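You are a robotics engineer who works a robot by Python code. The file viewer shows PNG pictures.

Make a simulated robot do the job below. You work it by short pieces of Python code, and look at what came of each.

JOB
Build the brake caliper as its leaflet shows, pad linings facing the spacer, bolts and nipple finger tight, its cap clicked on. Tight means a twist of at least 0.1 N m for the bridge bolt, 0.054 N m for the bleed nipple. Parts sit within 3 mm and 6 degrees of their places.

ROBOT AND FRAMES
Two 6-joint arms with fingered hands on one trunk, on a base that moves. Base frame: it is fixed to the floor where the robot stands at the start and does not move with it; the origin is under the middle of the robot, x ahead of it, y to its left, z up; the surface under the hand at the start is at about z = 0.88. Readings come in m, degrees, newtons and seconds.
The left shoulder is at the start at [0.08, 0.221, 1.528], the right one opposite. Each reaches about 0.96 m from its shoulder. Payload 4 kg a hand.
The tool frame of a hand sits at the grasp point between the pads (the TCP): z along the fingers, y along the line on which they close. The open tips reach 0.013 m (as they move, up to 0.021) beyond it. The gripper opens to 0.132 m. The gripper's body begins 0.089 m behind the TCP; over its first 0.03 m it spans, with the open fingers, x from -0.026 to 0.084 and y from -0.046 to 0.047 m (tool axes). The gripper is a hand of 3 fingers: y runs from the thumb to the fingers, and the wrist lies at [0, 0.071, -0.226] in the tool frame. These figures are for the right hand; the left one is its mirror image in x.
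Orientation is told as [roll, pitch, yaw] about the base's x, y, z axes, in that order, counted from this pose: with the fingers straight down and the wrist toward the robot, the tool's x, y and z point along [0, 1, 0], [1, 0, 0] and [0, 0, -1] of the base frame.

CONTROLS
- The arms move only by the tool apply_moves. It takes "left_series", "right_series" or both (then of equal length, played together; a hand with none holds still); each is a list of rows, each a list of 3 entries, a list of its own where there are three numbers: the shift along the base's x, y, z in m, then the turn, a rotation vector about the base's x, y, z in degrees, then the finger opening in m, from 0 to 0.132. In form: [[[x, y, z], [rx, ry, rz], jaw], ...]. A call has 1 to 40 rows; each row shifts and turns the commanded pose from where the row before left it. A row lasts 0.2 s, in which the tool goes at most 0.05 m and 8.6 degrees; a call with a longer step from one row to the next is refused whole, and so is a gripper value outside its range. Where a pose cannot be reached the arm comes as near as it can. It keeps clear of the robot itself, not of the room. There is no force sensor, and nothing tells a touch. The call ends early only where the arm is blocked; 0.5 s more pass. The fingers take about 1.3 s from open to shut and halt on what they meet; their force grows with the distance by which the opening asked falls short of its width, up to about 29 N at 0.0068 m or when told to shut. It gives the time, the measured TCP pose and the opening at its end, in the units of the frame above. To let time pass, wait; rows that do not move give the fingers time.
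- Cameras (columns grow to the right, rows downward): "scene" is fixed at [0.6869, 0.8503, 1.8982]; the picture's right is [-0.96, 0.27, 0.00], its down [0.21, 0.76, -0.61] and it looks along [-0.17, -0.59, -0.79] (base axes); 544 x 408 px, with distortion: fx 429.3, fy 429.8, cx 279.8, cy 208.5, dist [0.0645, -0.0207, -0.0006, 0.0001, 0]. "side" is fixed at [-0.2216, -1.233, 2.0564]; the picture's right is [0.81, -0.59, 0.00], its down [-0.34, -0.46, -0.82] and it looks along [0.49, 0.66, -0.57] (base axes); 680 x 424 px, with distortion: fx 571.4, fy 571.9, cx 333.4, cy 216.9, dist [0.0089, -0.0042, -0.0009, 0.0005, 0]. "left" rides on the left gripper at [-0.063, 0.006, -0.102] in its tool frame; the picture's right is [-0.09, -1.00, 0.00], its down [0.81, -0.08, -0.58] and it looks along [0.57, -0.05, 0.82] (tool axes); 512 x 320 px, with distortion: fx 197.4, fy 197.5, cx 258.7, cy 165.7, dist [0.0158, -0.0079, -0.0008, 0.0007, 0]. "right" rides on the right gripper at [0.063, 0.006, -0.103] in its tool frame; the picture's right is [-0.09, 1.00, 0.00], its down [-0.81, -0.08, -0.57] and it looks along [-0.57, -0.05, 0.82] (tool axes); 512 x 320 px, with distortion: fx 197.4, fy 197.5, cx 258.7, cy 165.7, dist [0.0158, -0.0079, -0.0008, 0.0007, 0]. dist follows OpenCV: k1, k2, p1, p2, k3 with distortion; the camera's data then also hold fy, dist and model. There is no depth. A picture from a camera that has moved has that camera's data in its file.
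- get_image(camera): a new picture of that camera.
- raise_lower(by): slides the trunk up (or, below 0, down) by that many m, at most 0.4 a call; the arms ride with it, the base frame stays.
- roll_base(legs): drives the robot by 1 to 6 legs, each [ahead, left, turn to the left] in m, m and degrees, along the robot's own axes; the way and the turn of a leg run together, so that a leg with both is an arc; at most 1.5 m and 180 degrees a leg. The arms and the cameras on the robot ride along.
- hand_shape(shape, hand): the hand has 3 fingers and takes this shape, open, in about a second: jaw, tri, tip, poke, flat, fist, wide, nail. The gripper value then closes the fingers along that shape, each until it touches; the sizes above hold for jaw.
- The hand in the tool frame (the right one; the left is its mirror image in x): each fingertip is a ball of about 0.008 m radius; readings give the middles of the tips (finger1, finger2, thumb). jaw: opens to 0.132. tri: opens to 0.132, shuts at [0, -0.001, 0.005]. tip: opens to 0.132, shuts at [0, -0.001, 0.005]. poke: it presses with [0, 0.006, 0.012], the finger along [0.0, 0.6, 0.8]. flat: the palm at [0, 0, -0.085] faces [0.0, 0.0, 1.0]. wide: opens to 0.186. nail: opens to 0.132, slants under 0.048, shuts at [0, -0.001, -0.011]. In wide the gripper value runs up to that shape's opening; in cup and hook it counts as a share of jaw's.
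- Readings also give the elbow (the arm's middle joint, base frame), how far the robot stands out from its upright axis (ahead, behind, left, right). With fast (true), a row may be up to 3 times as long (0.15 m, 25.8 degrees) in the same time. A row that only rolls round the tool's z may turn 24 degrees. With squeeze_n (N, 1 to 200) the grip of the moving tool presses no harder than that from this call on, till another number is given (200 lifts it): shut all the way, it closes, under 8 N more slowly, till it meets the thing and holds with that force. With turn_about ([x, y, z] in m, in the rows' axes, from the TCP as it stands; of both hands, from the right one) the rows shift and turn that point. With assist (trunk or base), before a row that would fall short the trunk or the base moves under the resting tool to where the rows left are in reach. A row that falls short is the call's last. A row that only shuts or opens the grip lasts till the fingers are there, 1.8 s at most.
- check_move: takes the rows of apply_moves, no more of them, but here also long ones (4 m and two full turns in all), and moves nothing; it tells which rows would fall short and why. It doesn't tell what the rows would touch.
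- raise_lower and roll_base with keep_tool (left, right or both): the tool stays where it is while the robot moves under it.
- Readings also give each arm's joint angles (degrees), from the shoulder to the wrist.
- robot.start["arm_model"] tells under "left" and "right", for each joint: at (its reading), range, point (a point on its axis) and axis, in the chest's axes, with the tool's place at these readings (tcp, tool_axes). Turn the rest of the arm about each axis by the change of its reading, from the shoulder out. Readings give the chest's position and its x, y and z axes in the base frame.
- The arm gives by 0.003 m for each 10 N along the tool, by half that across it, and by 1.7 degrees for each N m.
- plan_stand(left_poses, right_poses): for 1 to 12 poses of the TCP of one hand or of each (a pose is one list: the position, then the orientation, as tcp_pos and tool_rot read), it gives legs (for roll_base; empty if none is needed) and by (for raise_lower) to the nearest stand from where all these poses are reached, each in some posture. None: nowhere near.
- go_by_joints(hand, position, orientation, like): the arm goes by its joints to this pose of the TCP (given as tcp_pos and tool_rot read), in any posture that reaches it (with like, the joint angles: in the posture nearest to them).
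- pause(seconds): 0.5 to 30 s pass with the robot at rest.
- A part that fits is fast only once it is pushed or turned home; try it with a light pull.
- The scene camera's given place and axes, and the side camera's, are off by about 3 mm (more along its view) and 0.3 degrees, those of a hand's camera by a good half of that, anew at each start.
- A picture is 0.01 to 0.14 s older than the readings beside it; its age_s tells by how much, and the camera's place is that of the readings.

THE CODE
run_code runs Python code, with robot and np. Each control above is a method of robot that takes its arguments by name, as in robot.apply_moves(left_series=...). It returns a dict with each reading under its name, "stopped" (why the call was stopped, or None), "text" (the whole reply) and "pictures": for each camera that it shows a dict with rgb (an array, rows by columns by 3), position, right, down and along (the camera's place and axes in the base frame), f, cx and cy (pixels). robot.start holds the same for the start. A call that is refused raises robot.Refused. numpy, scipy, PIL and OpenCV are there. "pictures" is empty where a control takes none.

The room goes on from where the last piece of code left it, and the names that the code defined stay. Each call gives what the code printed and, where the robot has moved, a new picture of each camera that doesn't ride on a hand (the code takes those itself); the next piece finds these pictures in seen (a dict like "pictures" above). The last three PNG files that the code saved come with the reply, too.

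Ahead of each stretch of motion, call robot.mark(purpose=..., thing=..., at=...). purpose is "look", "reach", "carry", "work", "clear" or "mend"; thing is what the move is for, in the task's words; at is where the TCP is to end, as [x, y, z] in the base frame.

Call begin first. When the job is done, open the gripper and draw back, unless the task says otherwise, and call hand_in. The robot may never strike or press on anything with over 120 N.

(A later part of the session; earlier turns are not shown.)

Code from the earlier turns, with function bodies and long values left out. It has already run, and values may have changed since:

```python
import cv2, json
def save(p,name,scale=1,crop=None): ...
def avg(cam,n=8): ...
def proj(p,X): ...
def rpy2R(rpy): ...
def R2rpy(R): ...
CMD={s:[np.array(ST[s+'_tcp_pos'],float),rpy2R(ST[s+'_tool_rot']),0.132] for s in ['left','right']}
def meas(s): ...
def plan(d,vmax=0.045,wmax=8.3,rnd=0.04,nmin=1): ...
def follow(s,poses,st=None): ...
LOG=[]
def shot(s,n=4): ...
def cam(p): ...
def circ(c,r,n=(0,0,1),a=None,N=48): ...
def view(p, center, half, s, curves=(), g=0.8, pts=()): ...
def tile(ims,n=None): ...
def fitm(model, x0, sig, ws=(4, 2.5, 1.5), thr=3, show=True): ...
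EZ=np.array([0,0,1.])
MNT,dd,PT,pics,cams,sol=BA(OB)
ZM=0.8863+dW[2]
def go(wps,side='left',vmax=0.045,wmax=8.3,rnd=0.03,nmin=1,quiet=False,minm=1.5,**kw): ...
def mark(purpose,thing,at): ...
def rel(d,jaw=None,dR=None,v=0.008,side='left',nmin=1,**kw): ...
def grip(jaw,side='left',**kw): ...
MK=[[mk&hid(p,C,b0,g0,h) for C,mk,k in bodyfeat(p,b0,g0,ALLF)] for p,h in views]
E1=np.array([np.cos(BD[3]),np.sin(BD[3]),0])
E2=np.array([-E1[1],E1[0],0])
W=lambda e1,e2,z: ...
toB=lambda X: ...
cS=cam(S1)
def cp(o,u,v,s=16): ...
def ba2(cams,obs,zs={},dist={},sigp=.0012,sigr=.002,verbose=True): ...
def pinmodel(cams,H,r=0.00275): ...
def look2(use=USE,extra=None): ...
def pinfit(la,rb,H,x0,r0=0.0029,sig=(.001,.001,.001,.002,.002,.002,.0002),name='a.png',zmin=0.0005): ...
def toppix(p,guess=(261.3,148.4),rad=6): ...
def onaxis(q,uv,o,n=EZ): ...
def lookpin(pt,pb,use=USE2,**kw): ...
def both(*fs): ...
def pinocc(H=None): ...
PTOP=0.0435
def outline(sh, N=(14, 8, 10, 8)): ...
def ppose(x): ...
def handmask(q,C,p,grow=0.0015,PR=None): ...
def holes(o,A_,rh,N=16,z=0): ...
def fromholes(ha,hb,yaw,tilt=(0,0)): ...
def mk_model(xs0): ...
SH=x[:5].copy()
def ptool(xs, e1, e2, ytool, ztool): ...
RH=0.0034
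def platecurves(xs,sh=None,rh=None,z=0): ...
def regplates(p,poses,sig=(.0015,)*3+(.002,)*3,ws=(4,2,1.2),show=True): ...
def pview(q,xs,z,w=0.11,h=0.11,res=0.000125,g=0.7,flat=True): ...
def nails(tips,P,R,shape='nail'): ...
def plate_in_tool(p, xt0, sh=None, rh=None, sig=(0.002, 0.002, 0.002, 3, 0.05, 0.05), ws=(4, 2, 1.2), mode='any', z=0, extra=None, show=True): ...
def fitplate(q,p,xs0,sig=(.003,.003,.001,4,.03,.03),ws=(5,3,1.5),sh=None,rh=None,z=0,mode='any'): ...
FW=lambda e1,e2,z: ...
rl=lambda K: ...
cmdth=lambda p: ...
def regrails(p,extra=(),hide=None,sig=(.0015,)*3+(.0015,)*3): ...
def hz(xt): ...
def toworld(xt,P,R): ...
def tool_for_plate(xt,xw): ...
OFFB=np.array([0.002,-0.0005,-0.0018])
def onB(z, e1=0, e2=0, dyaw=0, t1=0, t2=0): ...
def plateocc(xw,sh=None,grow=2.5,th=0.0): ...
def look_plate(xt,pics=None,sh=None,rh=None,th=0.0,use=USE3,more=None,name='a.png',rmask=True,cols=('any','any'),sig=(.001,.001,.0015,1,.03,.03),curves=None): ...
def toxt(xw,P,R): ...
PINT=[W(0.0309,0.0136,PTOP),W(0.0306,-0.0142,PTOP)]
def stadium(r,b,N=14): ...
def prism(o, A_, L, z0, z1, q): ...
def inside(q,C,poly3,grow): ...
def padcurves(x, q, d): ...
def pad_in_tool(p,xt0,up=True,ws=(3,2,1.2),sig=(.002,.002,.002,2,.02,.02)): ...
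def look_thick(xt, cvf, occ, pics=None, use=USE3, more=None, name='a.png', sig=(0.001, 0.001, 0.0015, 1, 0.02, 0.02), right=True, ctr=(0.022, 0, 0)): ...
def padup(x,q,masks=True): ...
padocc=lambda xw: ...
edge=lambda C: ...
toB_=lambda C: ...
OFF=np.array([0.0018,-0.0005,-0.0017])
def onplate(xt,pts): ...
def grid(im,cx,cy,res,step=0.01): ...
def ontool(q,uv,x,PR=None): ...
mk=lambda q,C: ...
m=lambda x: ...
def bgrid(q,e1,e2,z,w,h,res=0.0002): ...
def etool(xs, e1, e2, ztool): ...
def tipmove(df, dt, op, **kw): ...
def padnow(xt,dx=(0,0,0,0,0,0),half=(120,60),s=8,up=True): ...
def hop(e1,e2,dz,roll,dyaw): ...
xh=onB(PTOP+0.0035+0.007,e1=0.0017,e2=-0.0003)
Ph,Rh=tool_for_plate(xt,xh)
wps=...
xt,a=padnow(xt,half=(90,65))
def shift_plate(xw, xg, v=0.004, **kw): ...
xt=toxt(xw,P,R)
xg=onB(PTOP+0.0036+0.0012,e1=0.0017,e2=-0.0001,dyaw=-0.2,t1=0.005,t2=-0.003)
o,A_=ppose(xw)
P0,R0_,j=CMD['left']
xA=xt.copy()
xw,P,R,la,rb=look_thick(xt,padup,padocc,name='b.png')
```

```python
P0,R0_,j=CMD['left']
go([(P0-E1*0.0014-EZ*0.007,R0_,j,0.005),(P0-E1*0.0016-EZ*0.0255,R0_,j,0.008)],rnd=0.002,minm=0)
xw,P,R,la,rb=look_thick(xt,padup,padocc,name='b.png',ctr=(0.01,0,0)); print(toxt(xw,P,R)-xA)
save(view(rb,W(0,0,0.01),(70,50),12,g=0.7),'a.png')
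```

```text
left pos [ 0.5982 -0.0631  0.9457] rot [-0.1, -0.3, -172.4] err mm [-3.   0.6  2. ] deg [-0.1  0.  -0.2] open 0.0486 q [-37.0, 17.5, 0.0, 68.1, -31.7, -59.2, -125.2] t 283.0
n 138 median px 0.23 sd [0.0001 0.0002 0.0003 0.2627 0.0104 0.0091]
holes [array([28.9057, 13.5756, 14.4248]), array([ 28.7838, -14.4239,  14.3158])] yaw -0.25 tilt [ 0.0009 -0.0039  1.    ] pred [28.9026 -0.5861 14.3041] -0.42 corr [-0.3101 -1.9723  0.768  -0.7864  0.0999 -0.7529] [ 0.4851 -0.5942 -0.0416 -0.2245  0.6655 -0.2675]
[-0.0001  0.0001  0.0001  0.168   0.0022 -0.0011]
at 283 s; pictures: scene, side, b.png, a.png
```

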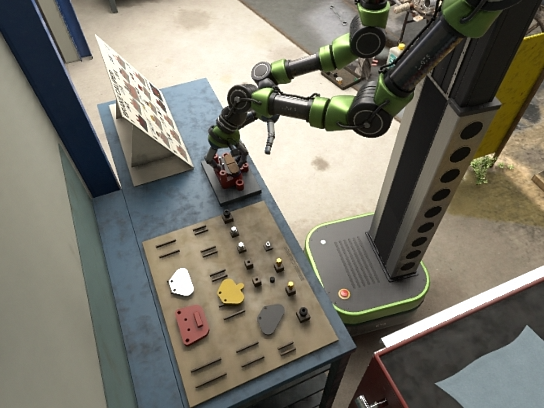

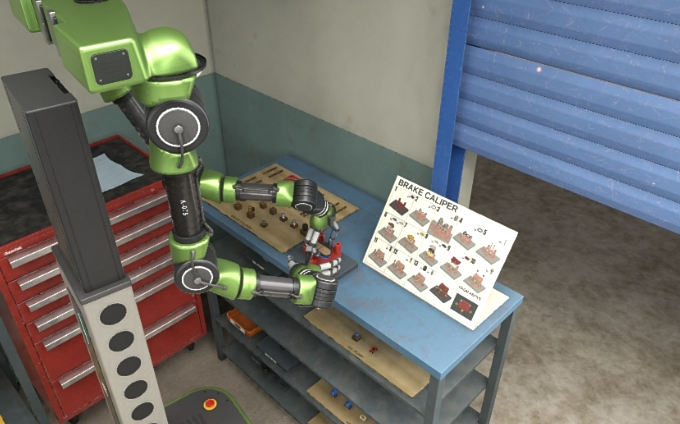

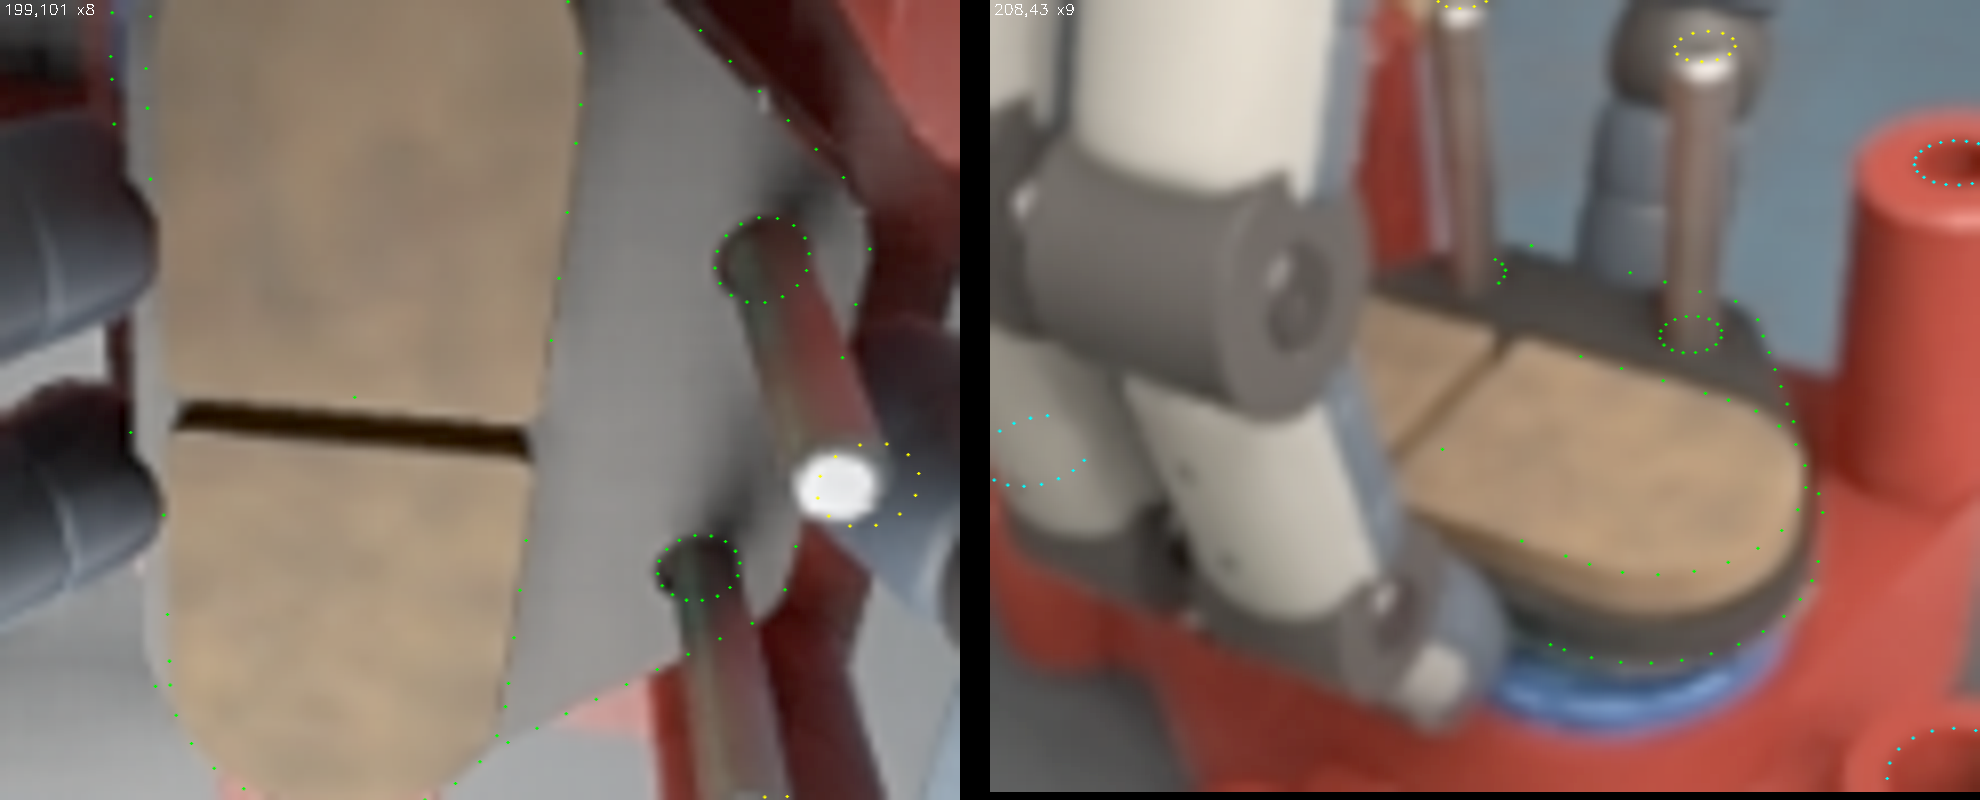

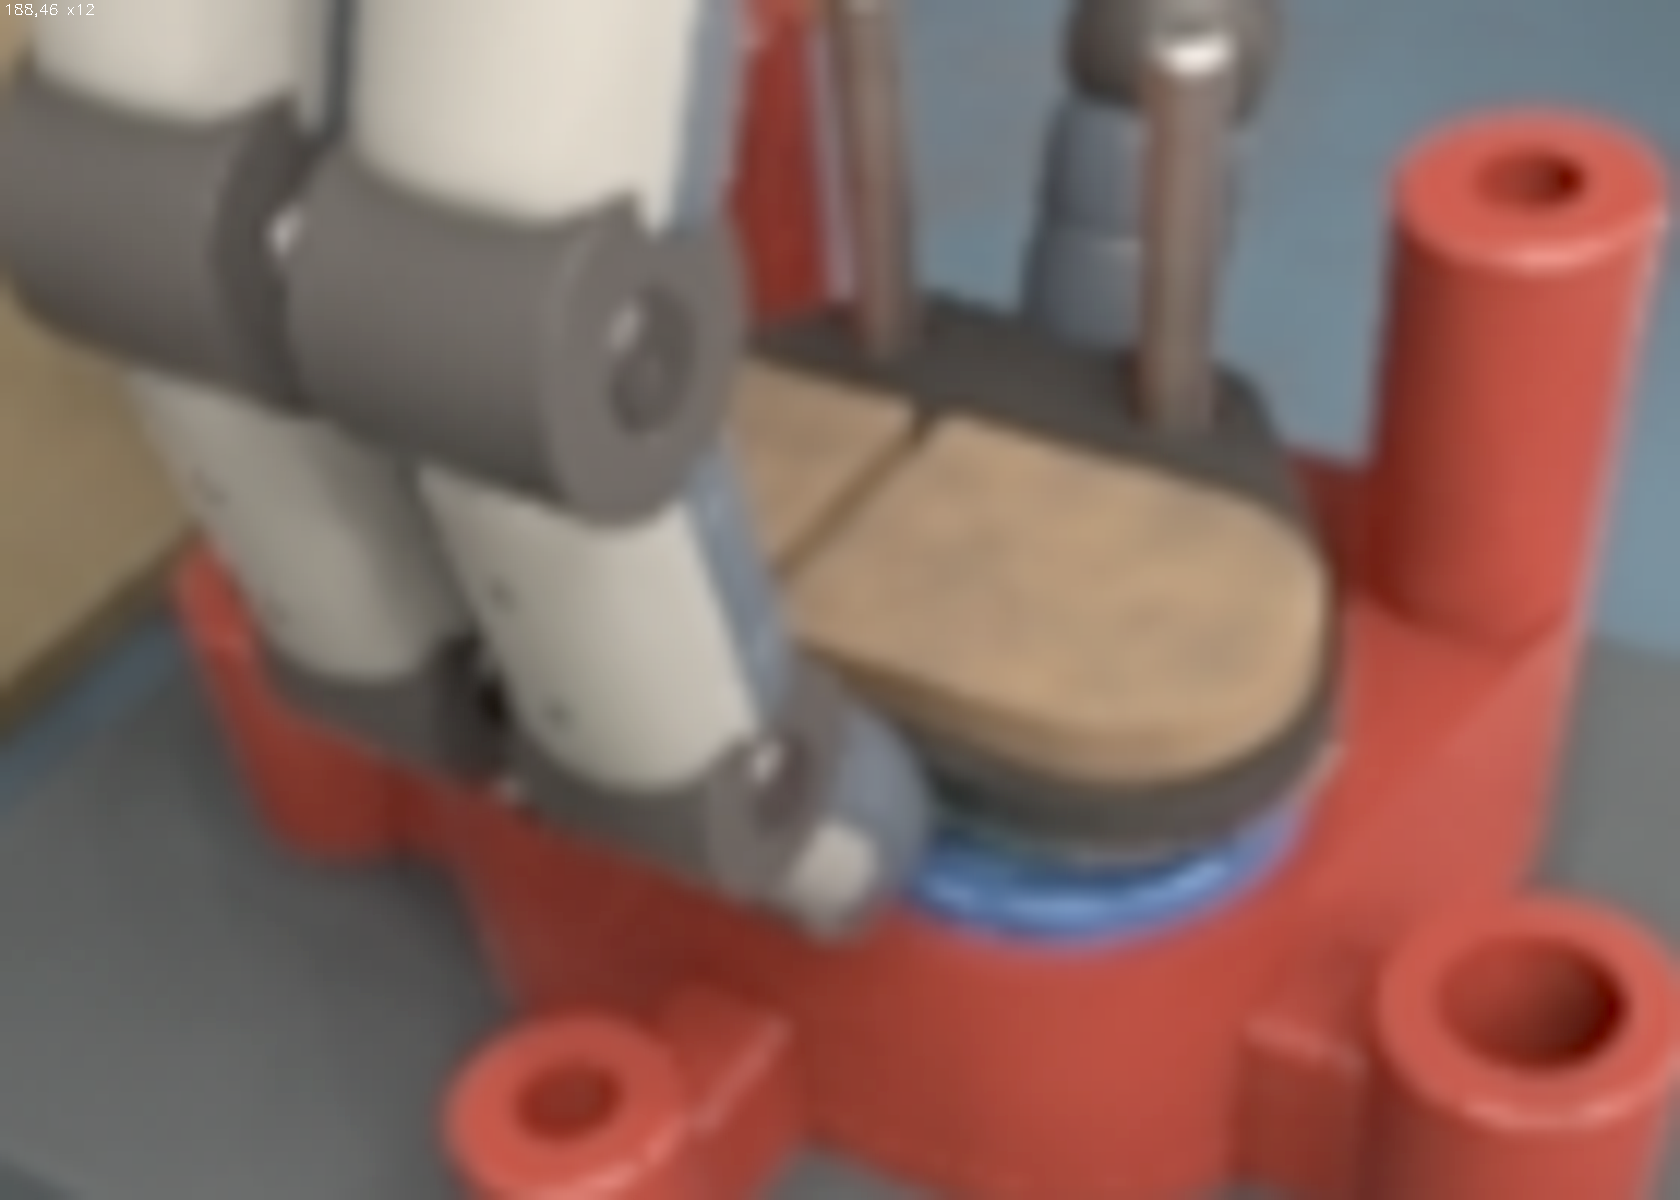

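```python
rel(E2*0.0004-EZ*0.0027,v=0.0015)
xw,P,R,la,rb=look_thick(xt,padup,padocc,name='b.png',ctr=(0.01,0,0)); print(toxt(xw,P,R)-xA)
mark('clear','first brake pad',P+EZ*0.05)
grip(0.066)
xw,P,R,la,rb=look_thick(xt,padup,padocc,name='a.png',ctr=(0.01,0,0),sig=(.002,.002,.002,2,.03,.03)); XPAD1=xw.copy()
print(PT)
```

```text
left pos [ 0.6002 -0.0642  0.9445] rot [-0.2, -0.2, -172.4] err mm [-0.9 -0.9  3.5] deg [ 0.  -0.1 -0.2] open 0.0484 q [-37.0, 17.7, 0.0, 67.5, -31.9, -58.8, -125.0] t 283.7
n 128 median px 0.20 sd [0.0001 0.0002 0.0004 0.2599 0.0096 0.009 ]
holes [array([29.6025, 13.5196, 12.6384]), array([ 29.3828, -14.4759,  12.1885])] yaw -0.44 tilt [ 0.0097 -0.0161  0.9998] pred [29.4977 -0.3079 12.7005] -0.46 corr [-0.2227 -0.0906 -0.5093 -1.0082 -2.0418 -0.2596] [ 0.4728 -0.6704  0.1797 -0.0603  2.177  -0.5161]
[-0.     -0.0002 -0.      0.0174  0.0094 -0.0134]
opening 0.0658 [[-0.012, 0.0406, 0.0049], [0.012, 0.0407, 0.0046], [-0.0004, -0.0429, 0.0043]] [0.6006, -0.0635, 0.9419] t 284.9
n 156 median px 0.27 sd [0.0001 0.0001 0.0003 0.2719 0.0097 0.0081]
holes [array([30.091 , 13.6581, 12.0493]), array([ 29.8686, -14.3404,  11.8774])] yaw -0.45 tilt [ 0.006  -0.0062  1.    ] pred [29.8928  0.1487 10.6308] -0.38 corr [ 0.1917 -1.9246  0.4507 -9.2058  0.6322  0.1192] [ 0.5341 -0.5948 -0.0363 -0.0314  0.7579  0.1518]
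{'sp1': array([0.7016, 0.3259, 0.8967]), 'brc1': array([0.8083, 0.3553, 0.8996]), 'brm1': array([0.7953, 0.3778, 0.8995]), 's2a': array([0.812 , 0.2872, 0.8967]), 's2b': array([0.8165, 0.2589, 0.8963]), 's1a': array([0.7463, 0.1614, 0.8937]), 's1b': array([0.7739, 0.1507, 0.8881]), 'pin1': array([0.6116, 0.2636, 0.9411]), 'bolt2': array([0.6195, 0.2076, 0.9108]), 'nipt': array([0.5471, 0.2202, 0.9134]), 'matF': array([0.8823, 0.1088, 0.8861]), 'sp2': array([0.692 , 0.3519, 0.9009]), 'brm2': array([0.7909, 0.4056, 0.8999]), 'brc2': array([0.7972, 0.4312, 0.8996]), 'bolt1': array([0.6278, 0.1497, 0.9089]), 'p1a': array([0.5592, 0.1013, 0.8913]), 'p1b': array([0.5835, 0.1143, 0.8906]), 'matN': array([0.5184, 0.0537, 0.8842]), 'pin2': array([0.6042, 0.3215, 0.9414]), 'post1': array([ 0.6212, -0.0208,  0.9619]), 'post2': array([ 0.6324, -0.0953,  0.9619]), 'ear2': array([ 0.5952, -0.1248,  0.9251]), 'ph1': array([ 0.6147, -0.0457,  0.9289]), 'ph2': array([ 0.619 , -0.0734,  0.9291]), 'ear1': array([ 0.5775, -0.0021,  0.9255]), 'nb': array([ 0.5452, -0.0695,  0.9221]), 'bore1': array([ 0.5852, -0.0426,  0.9279]), 'bore2': array([ 0.5916, -0.0834,  0.9282]), 'plNL': array([0.518 , 0.0209, 0.8974]), 'plNR': array([ 0.5444, -0.1641,  0.8979]), 'plFR': array([ 0.6741, -0.1446,  0.8992]), 'mat3': array([0.4482, 0.5175, 0.8865]), 'mat4': array([0.8152, 0.5862, 0.8795]), 'pist1': array([0.486 , 0.4901, 0.9148]), 'pist2': array([0.5287, 0.5044, 0.9158]), 'bush2': array([0.5139, 0.4389, 0.9259]), 'gp1': array([0.5359, 0.292 , 0.9297]), 'gp2': array([0.5249, 0.3665, 0.9294]), 'bush1': array([0.6369, 0.0957, 0.9237]), 'cap': array([0.5631, 0.3234, 0.8994])}
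at 285 s; pictures: scene, side, b.png, a.png
```

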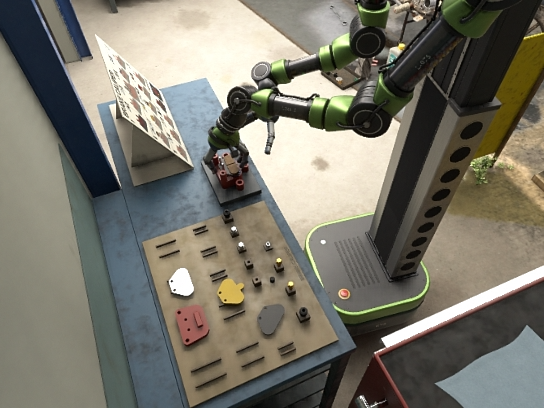

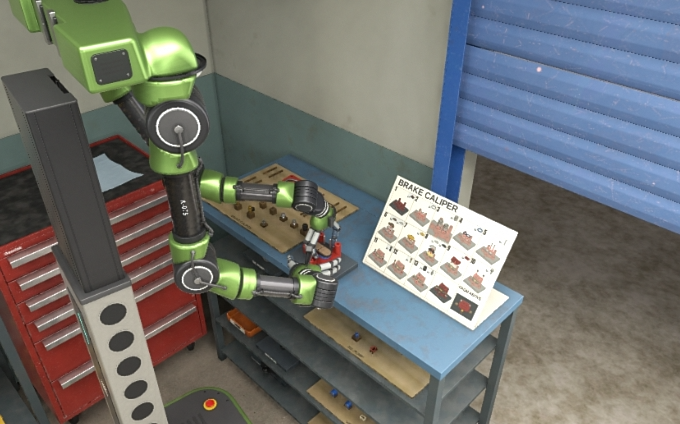

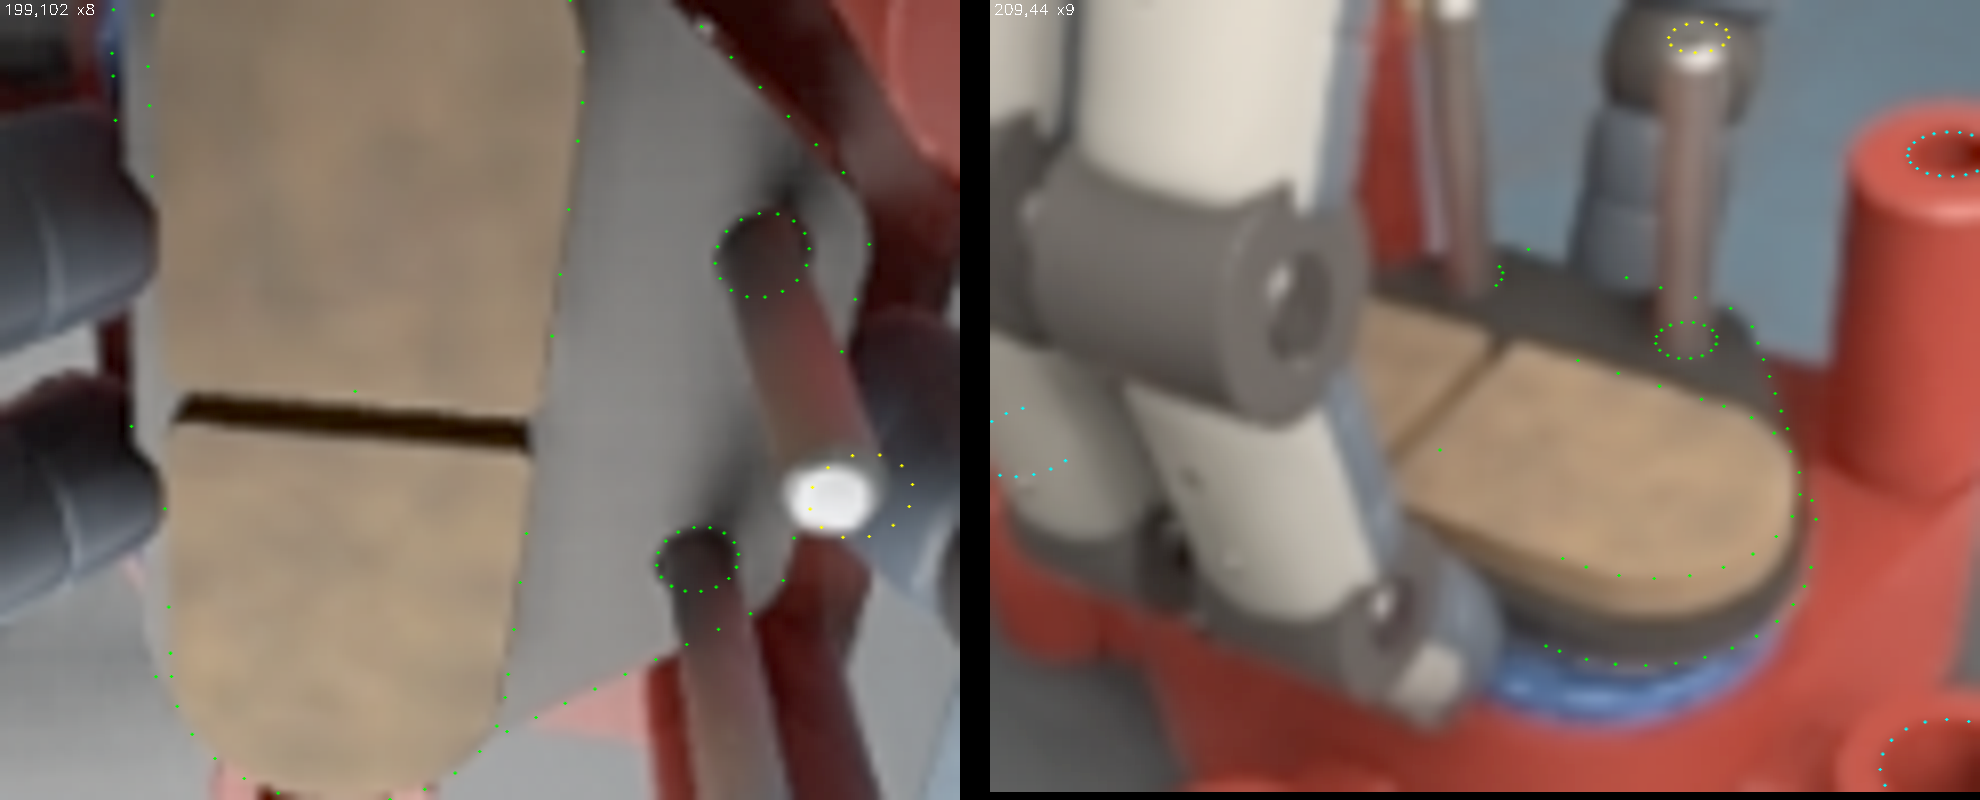

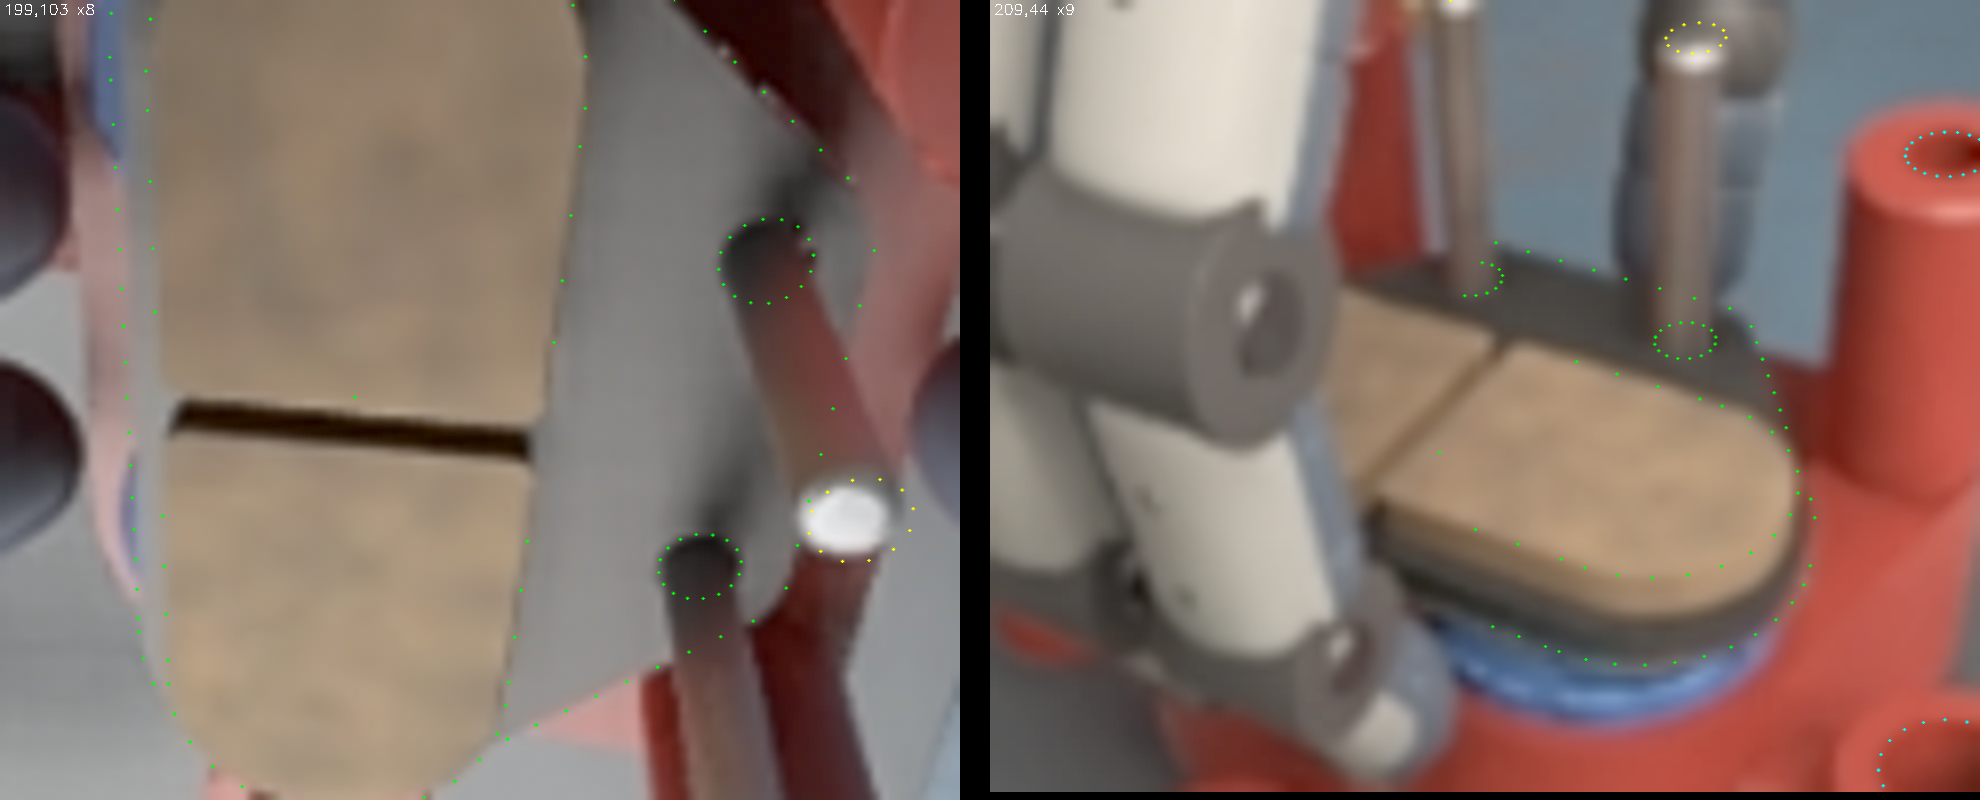

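```python
def bestviews(X,n=6,minz=0.3):
    out=[]
    for p in LOG:
        q=cam(p); d=np.array(X)-q['position']; z=d@np.array(q['along'])
        if z<0.03: continue
        uv=proj(q,np.array(X))[0]
        if 25<uv[0]<487 and 18<uv[1]<302 and abs(d@np.array(q['right'])/z)<1.4 and abs(d@np.array(q['down'])/z)<0.9: out.append((np.linalg.norm(d),p['i'],uv.round()))
    return sorted(out,key=lambda v:v[0])[:n]
Xs=np.array([0.672,0.329,0.897]); bv=bestviews(Xs,14); print(bv)
ims=[]
for d,i,uv in bv[:12]:
    im=view(cam(LOG[i]),Xs,(78,58),3,g=0.7); cv2.putText(im,str(i),(5,40),0,.7,(255,255,255),2); ims.append(im)
save(tile(ims,4),'a.png')
s=avg('scene',8); save(view(cS(s) if callable(cS) else s,Xs,(45,40),14),'b.png')
```

```text
[(np.float64(0.15707160558779124), 12, array([376., 123.])), (np.float64(0.16874798305294597), 16, array([352., 225.])), (np.float64(0.16905110704338394), 15, array([353., 228.])), (np.float64(0.17620387398036888), 14, array([350., 215.])), (np.float64(0.17862141196841683), 96, array([378., 113.])), (np.float64(0.17918803186107685), 17, array([346., 206.])), (np.float64(0.18080592602470838), 95, array([373., 112.])), (np.float64(0.18773587951156015), 115, array([313., 166.])), (np.float64(0.18840618535377926), 97, array([370., 107.])), (np.float64(0.18849713427139334), 116, array([315., 166.])), (np.float64(0.20115012993463954), 98, array([361., 103.])), (np.float64(0.20115012993463954), 100, array([361., 103.])), (np.float64(0.20859693808589652), 117, array([309., 151.])), (np.float64(0.24044398964559557), 93, array([394., 103.]))]
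at 285 s; pictures: a.png, b.png
```

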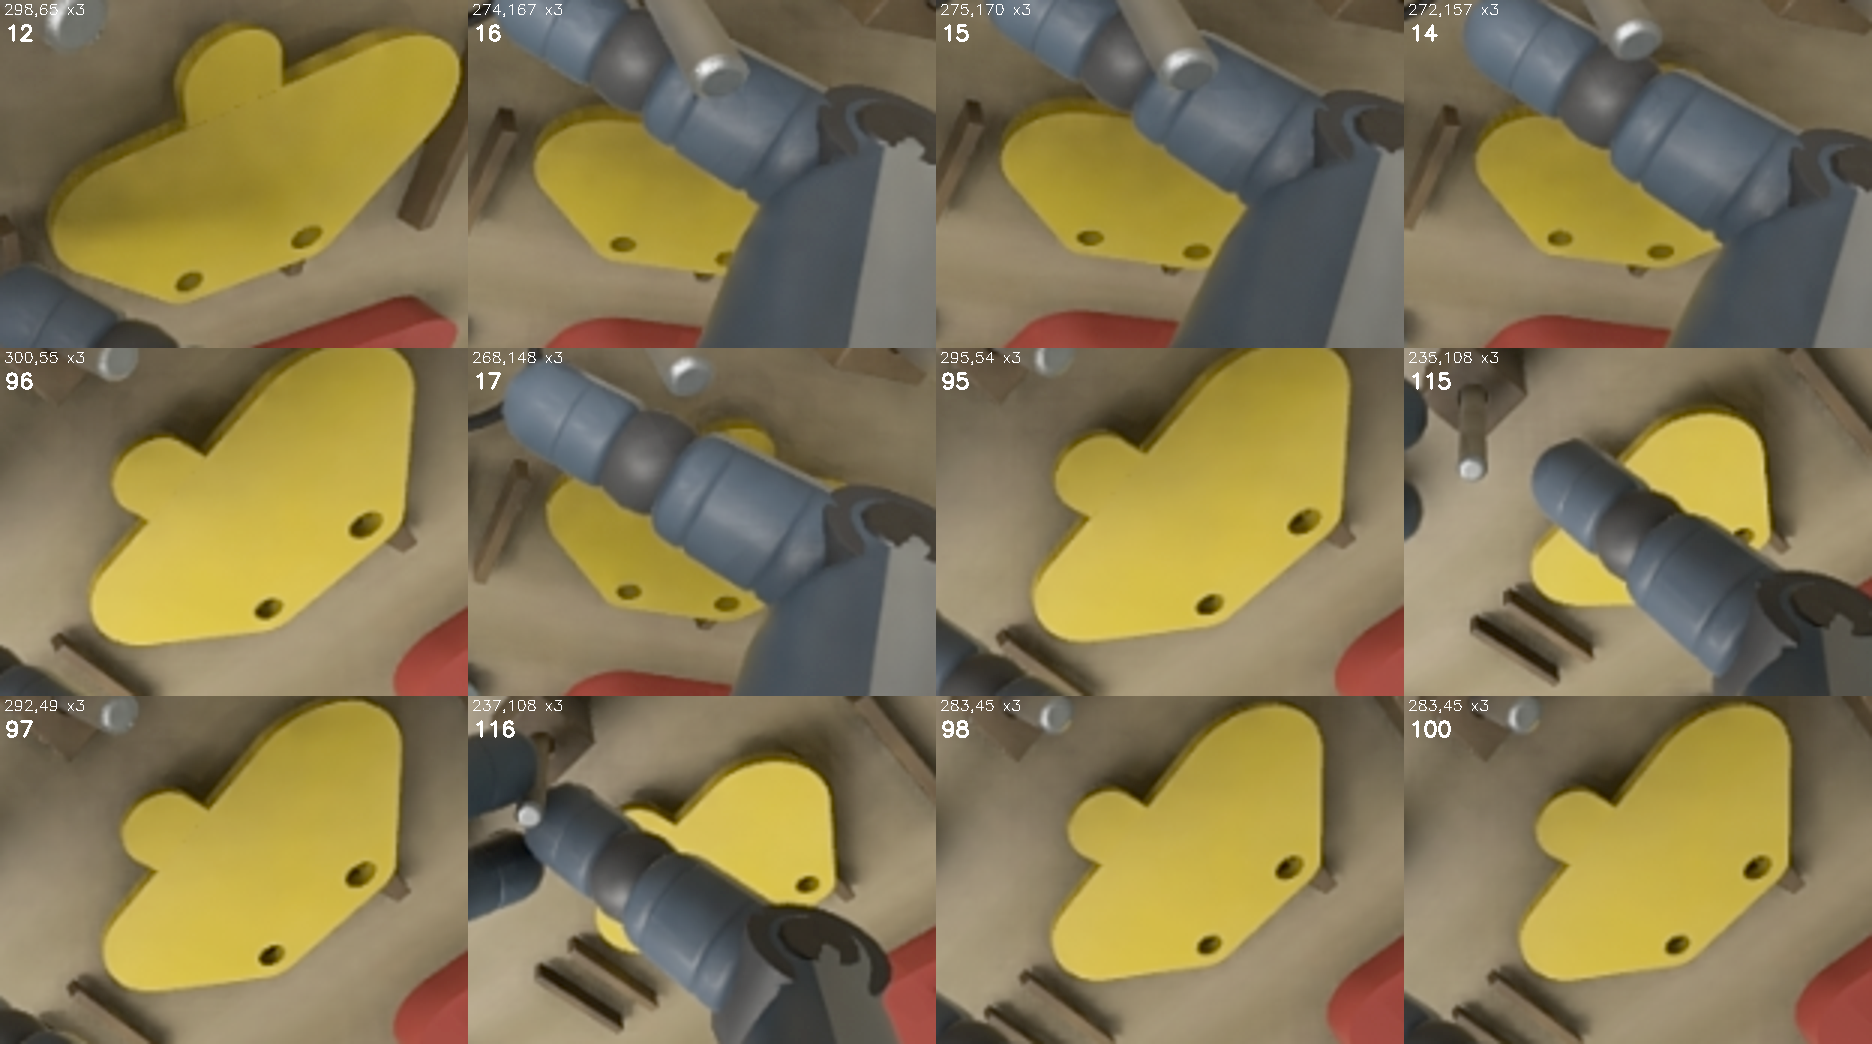

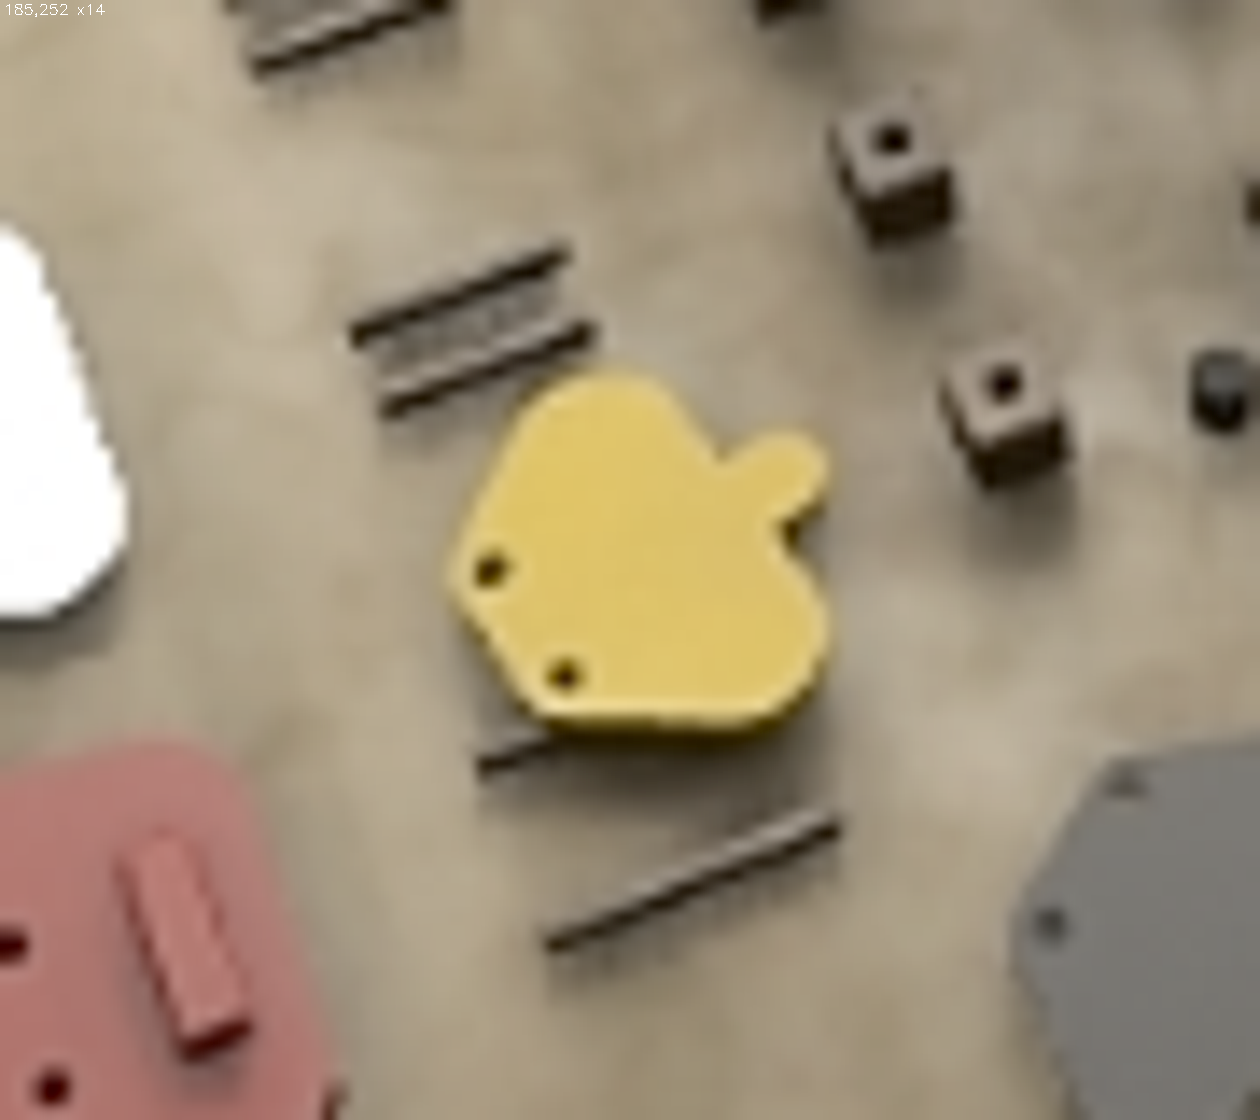

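```python
def spout(sh,tr,te):
    # spacer outline with its tab (radius tr, tip at e1=te)
    h=outline(sh); h=h[:len(h)//2]; h=h[~((h[:,0]<-0.01)&(h[:,1]<0.0125))]
    an=np.linspace(np.pi,np.pi/2,7)[1:]+np.pi/24; tab=np.c_[te+tr+tr*np.cos(an),tr*np.sin(an),0*an]
    side=np.c_[np.linspace(te+tr,sh[2]-sh[0],5)[1:-1],np.full(3,tr),np.zeros(3)]
    h=np.vstack([tab,side,h]); return np.vstack([h,h[::-1]*[1,-1,1]])
def spcurves(x,q,d):
    o,A_=ppose(x); L=spout(d[3:],d[1],d[2]); S,near=prism(o,A_,L,-d[0],0,q)
    return [S,*holes(o,A_,RH),o+L@A_.T],near
x0=fromholes(PT['sp1'],PT['sp2'],20.3,(0.03,-0.15)); print(x0)
IS=[12,96,97,98,15,17,116]; qs=[cam(LOG[i]) for i in IS]
d0=np.r_[0.005,0.009,-0.035,SH]
def mm(z):
    o=[]
    for k,(q,i) in enumerate(zip(qs,IS)):
        x=z[:6].copy(); x[:3]+=z[14+3*k:17+3*k]; Cs,near=spcurves(x,q,z[6:14])
        if i not in MK: MK[i]=[handmask(q,C,LOG[i],grow=0.005) for C in Cs]; MK[i][3]&=near
        o+=[(q,C,'any',True,m_) for C,m_ in zip(Cs,MK[i])]
    return o
MK={}
z,E=fitm(mm,np.r_[x0,d0,np.zeros(3*len(IS))],np.r_[.003,.003,.002,3,.04,.04,.002,.002,.003,[.0007]*5,[.0007]*(3*len(IS))],ws=(5,3,2,1.2),show=False)
print(z[:6],z[6:14]*1e3,(z[14:]*1e3).round(1)); xsp=z[:6].copy(); SPD=z[6:14].copy(); M=mm(z)
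save(tile([view(q,xsp[:3],(80,62),6,[np.vstack([k[1][k[4]] for k in M if k[0] is q])],g=0.7) for q in qs[:4]],2),'a.png')
o,A_=ppose(xsp); L=spout(SPD[3:],SPD[1],SPD[2]); zb=(o+L@A_.T-A_[:,2]*SPD[0])[:,2]-ZM; print('lowest bottom',zb.min(),L[zb.argmin()])
for pt in ((0.0365,0),(-0.017,0.016),(-0.017,-0.016),(SPD[2],0),(0,0.042),(0,-0.042)): print(pt,'top over mat',(o+A_@[*pt,0])[2]-ZM)
```

```text
[ 0.6696  0.3288  0.8981 20.3     0.03   -0.15  ]
[ 0.6702  0.3286  0.8984 19.2541  0.0222 -0.1318] [ -0.0139   9.0351 -33.1503  17.0217  24.9956   0.0385  36.4718  17.6532] [ 0.6 -0.  -0.2 -0.4 -0.3 -0.4  0.2 -0.   0.3 -0.7  1.3  0.2  0.1 -0.  -0.4  1.2 -0.2  1.1 -0.3  0.2  0.1]
lowest bottom 0.0055479627206074245 [-0.0032 -0.0417  0.    ]
(0.0365, 0) top over mat 0.011870296153757232
(-0.017, 0.016) top over mat 0.01275589322841586
(-0.017, -0.016) top over mat 0.008579260957729873
(np.float64(-0.03315032604252519), 0) top over mat 0.010304505972182909
(0, 0.042) top over mat 0.01653157936015448
(0, -0.042) top over mat 0.005567919649603792
at 285 s; pictures: a.png
```

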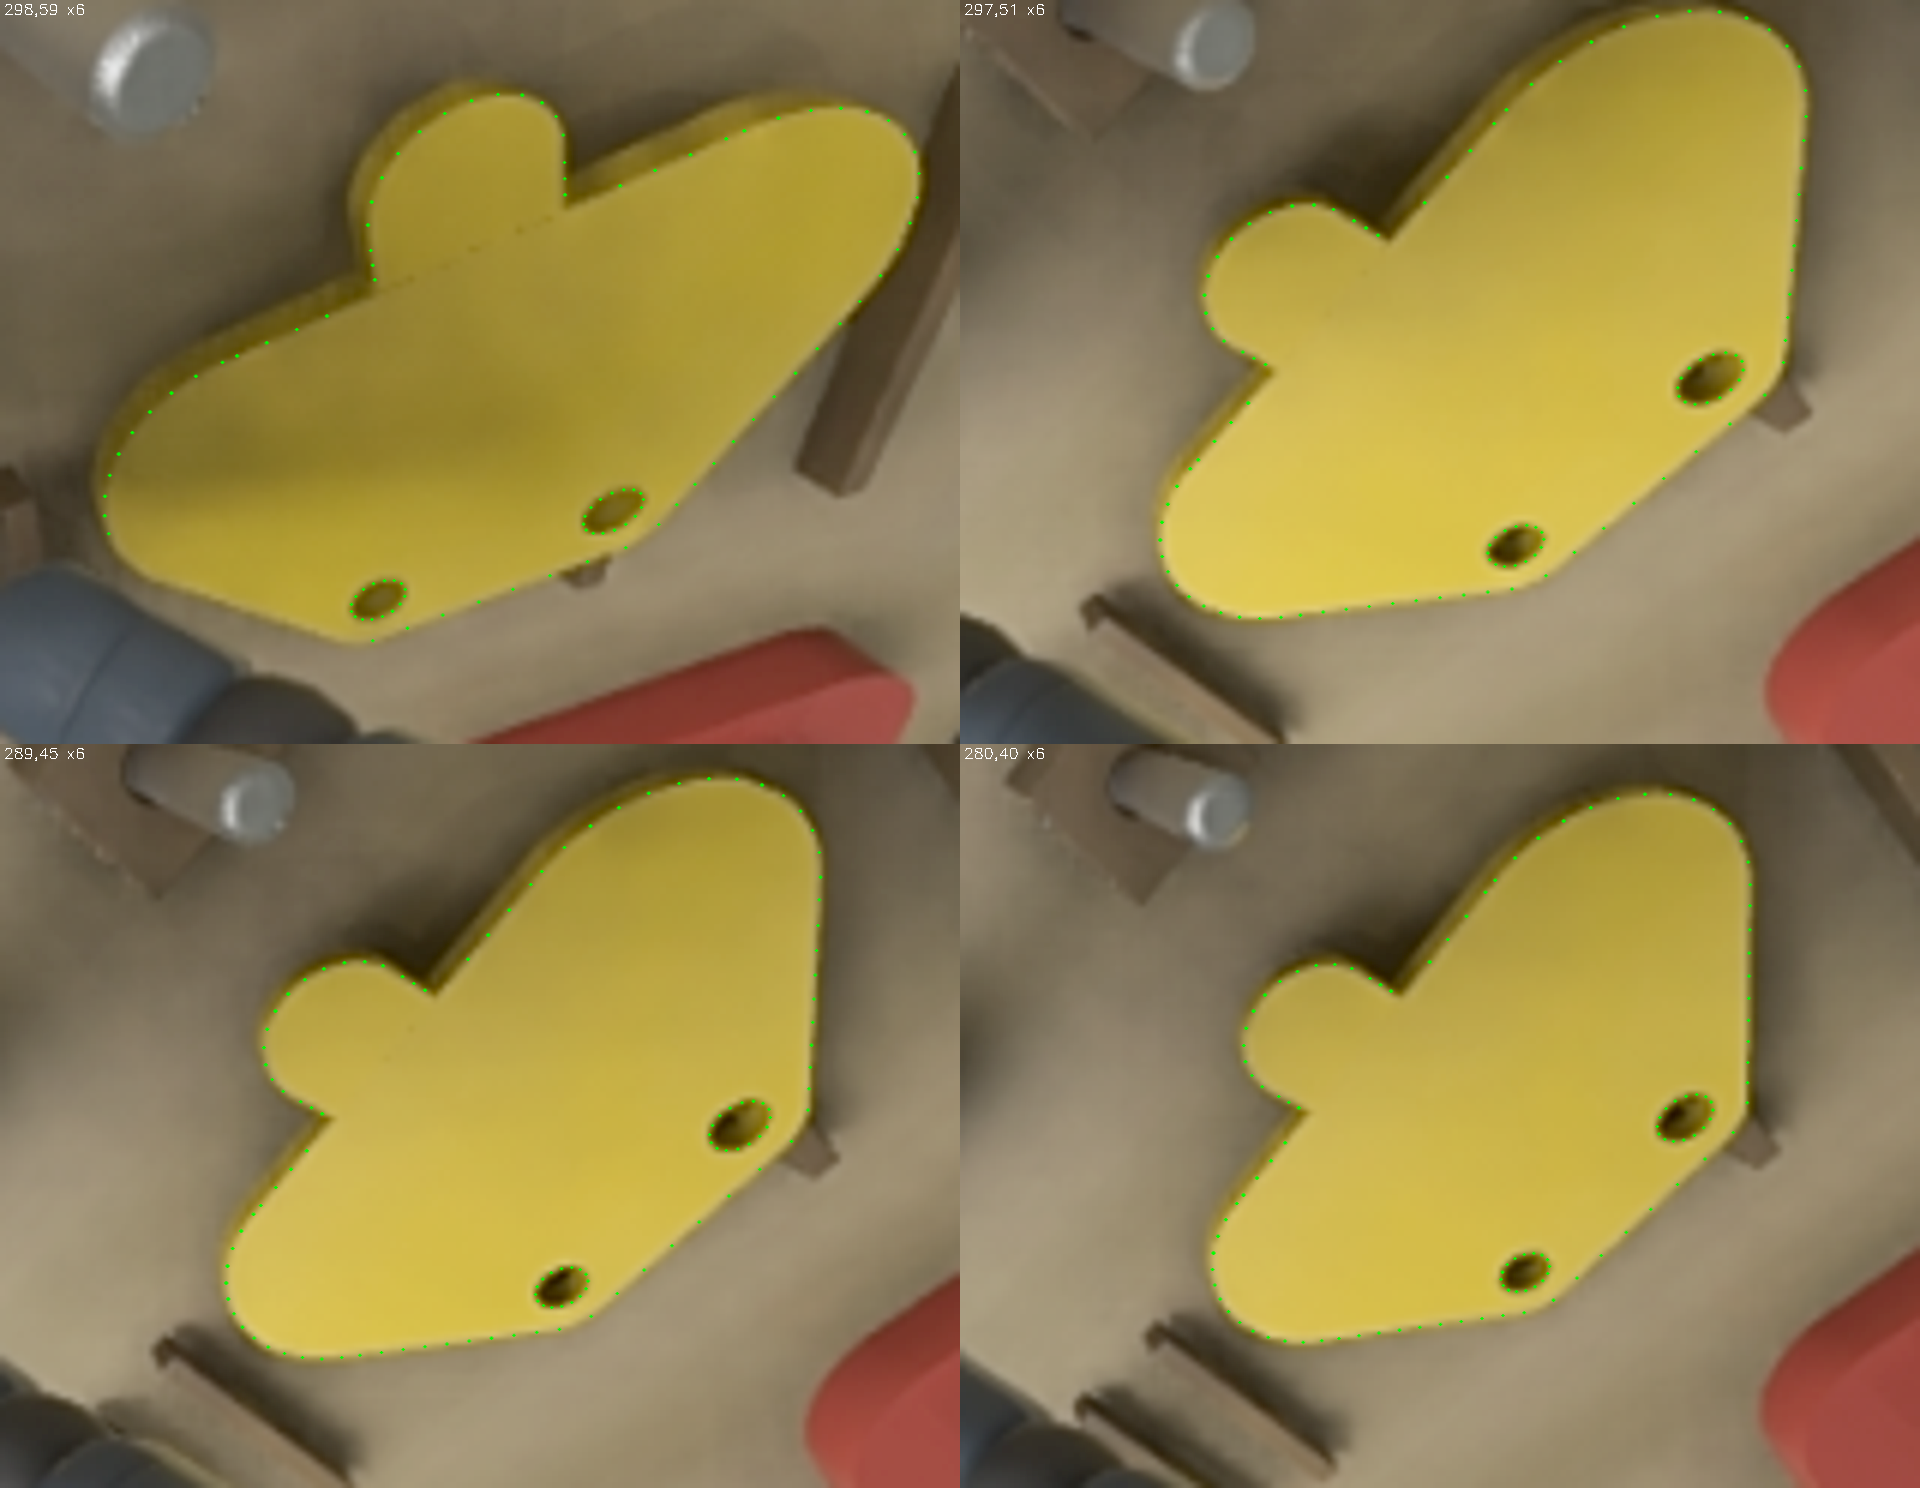

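```python
SPD[0]=0.005
o,A_=ppose(xsp)
ims=[]
for q in (qs[0],qs[1],qs[5],qs[6]):
    ims.append(pview(q,xsp,ZM+0.008,w=0.12,h=0.11,res=0.000125))
save(tile(ims,2),'a.png')
def Rlevel(yaw): return rpy2R([0,0,yaw])
Rg=Rlevel(xsp[3]-180); Pg=o+A_@[0.0055,0,0]; Pg[2]=ZM+0.0148
P,R,j=CMD['left']
wps=[(P+EZ*0.062,R,0.07),(np.array([0.64,0.12,1.0]),Rlevel(-165),0.075),(Pg+OFF+EZ*0.04,Rg,0.075),(Pg+OFF,Rg,0.075,0.01)]
pp=plan({'left':wps}); w,Q=follow('left',pp['left']); print(w,Q[-1].round(1),len(Q))
```

```text
4.7351002498264165 [  10.6   18.8    0.    57.9   -9.   -37.4 -166.1] 17
at 285 s; pictures: a.png
```

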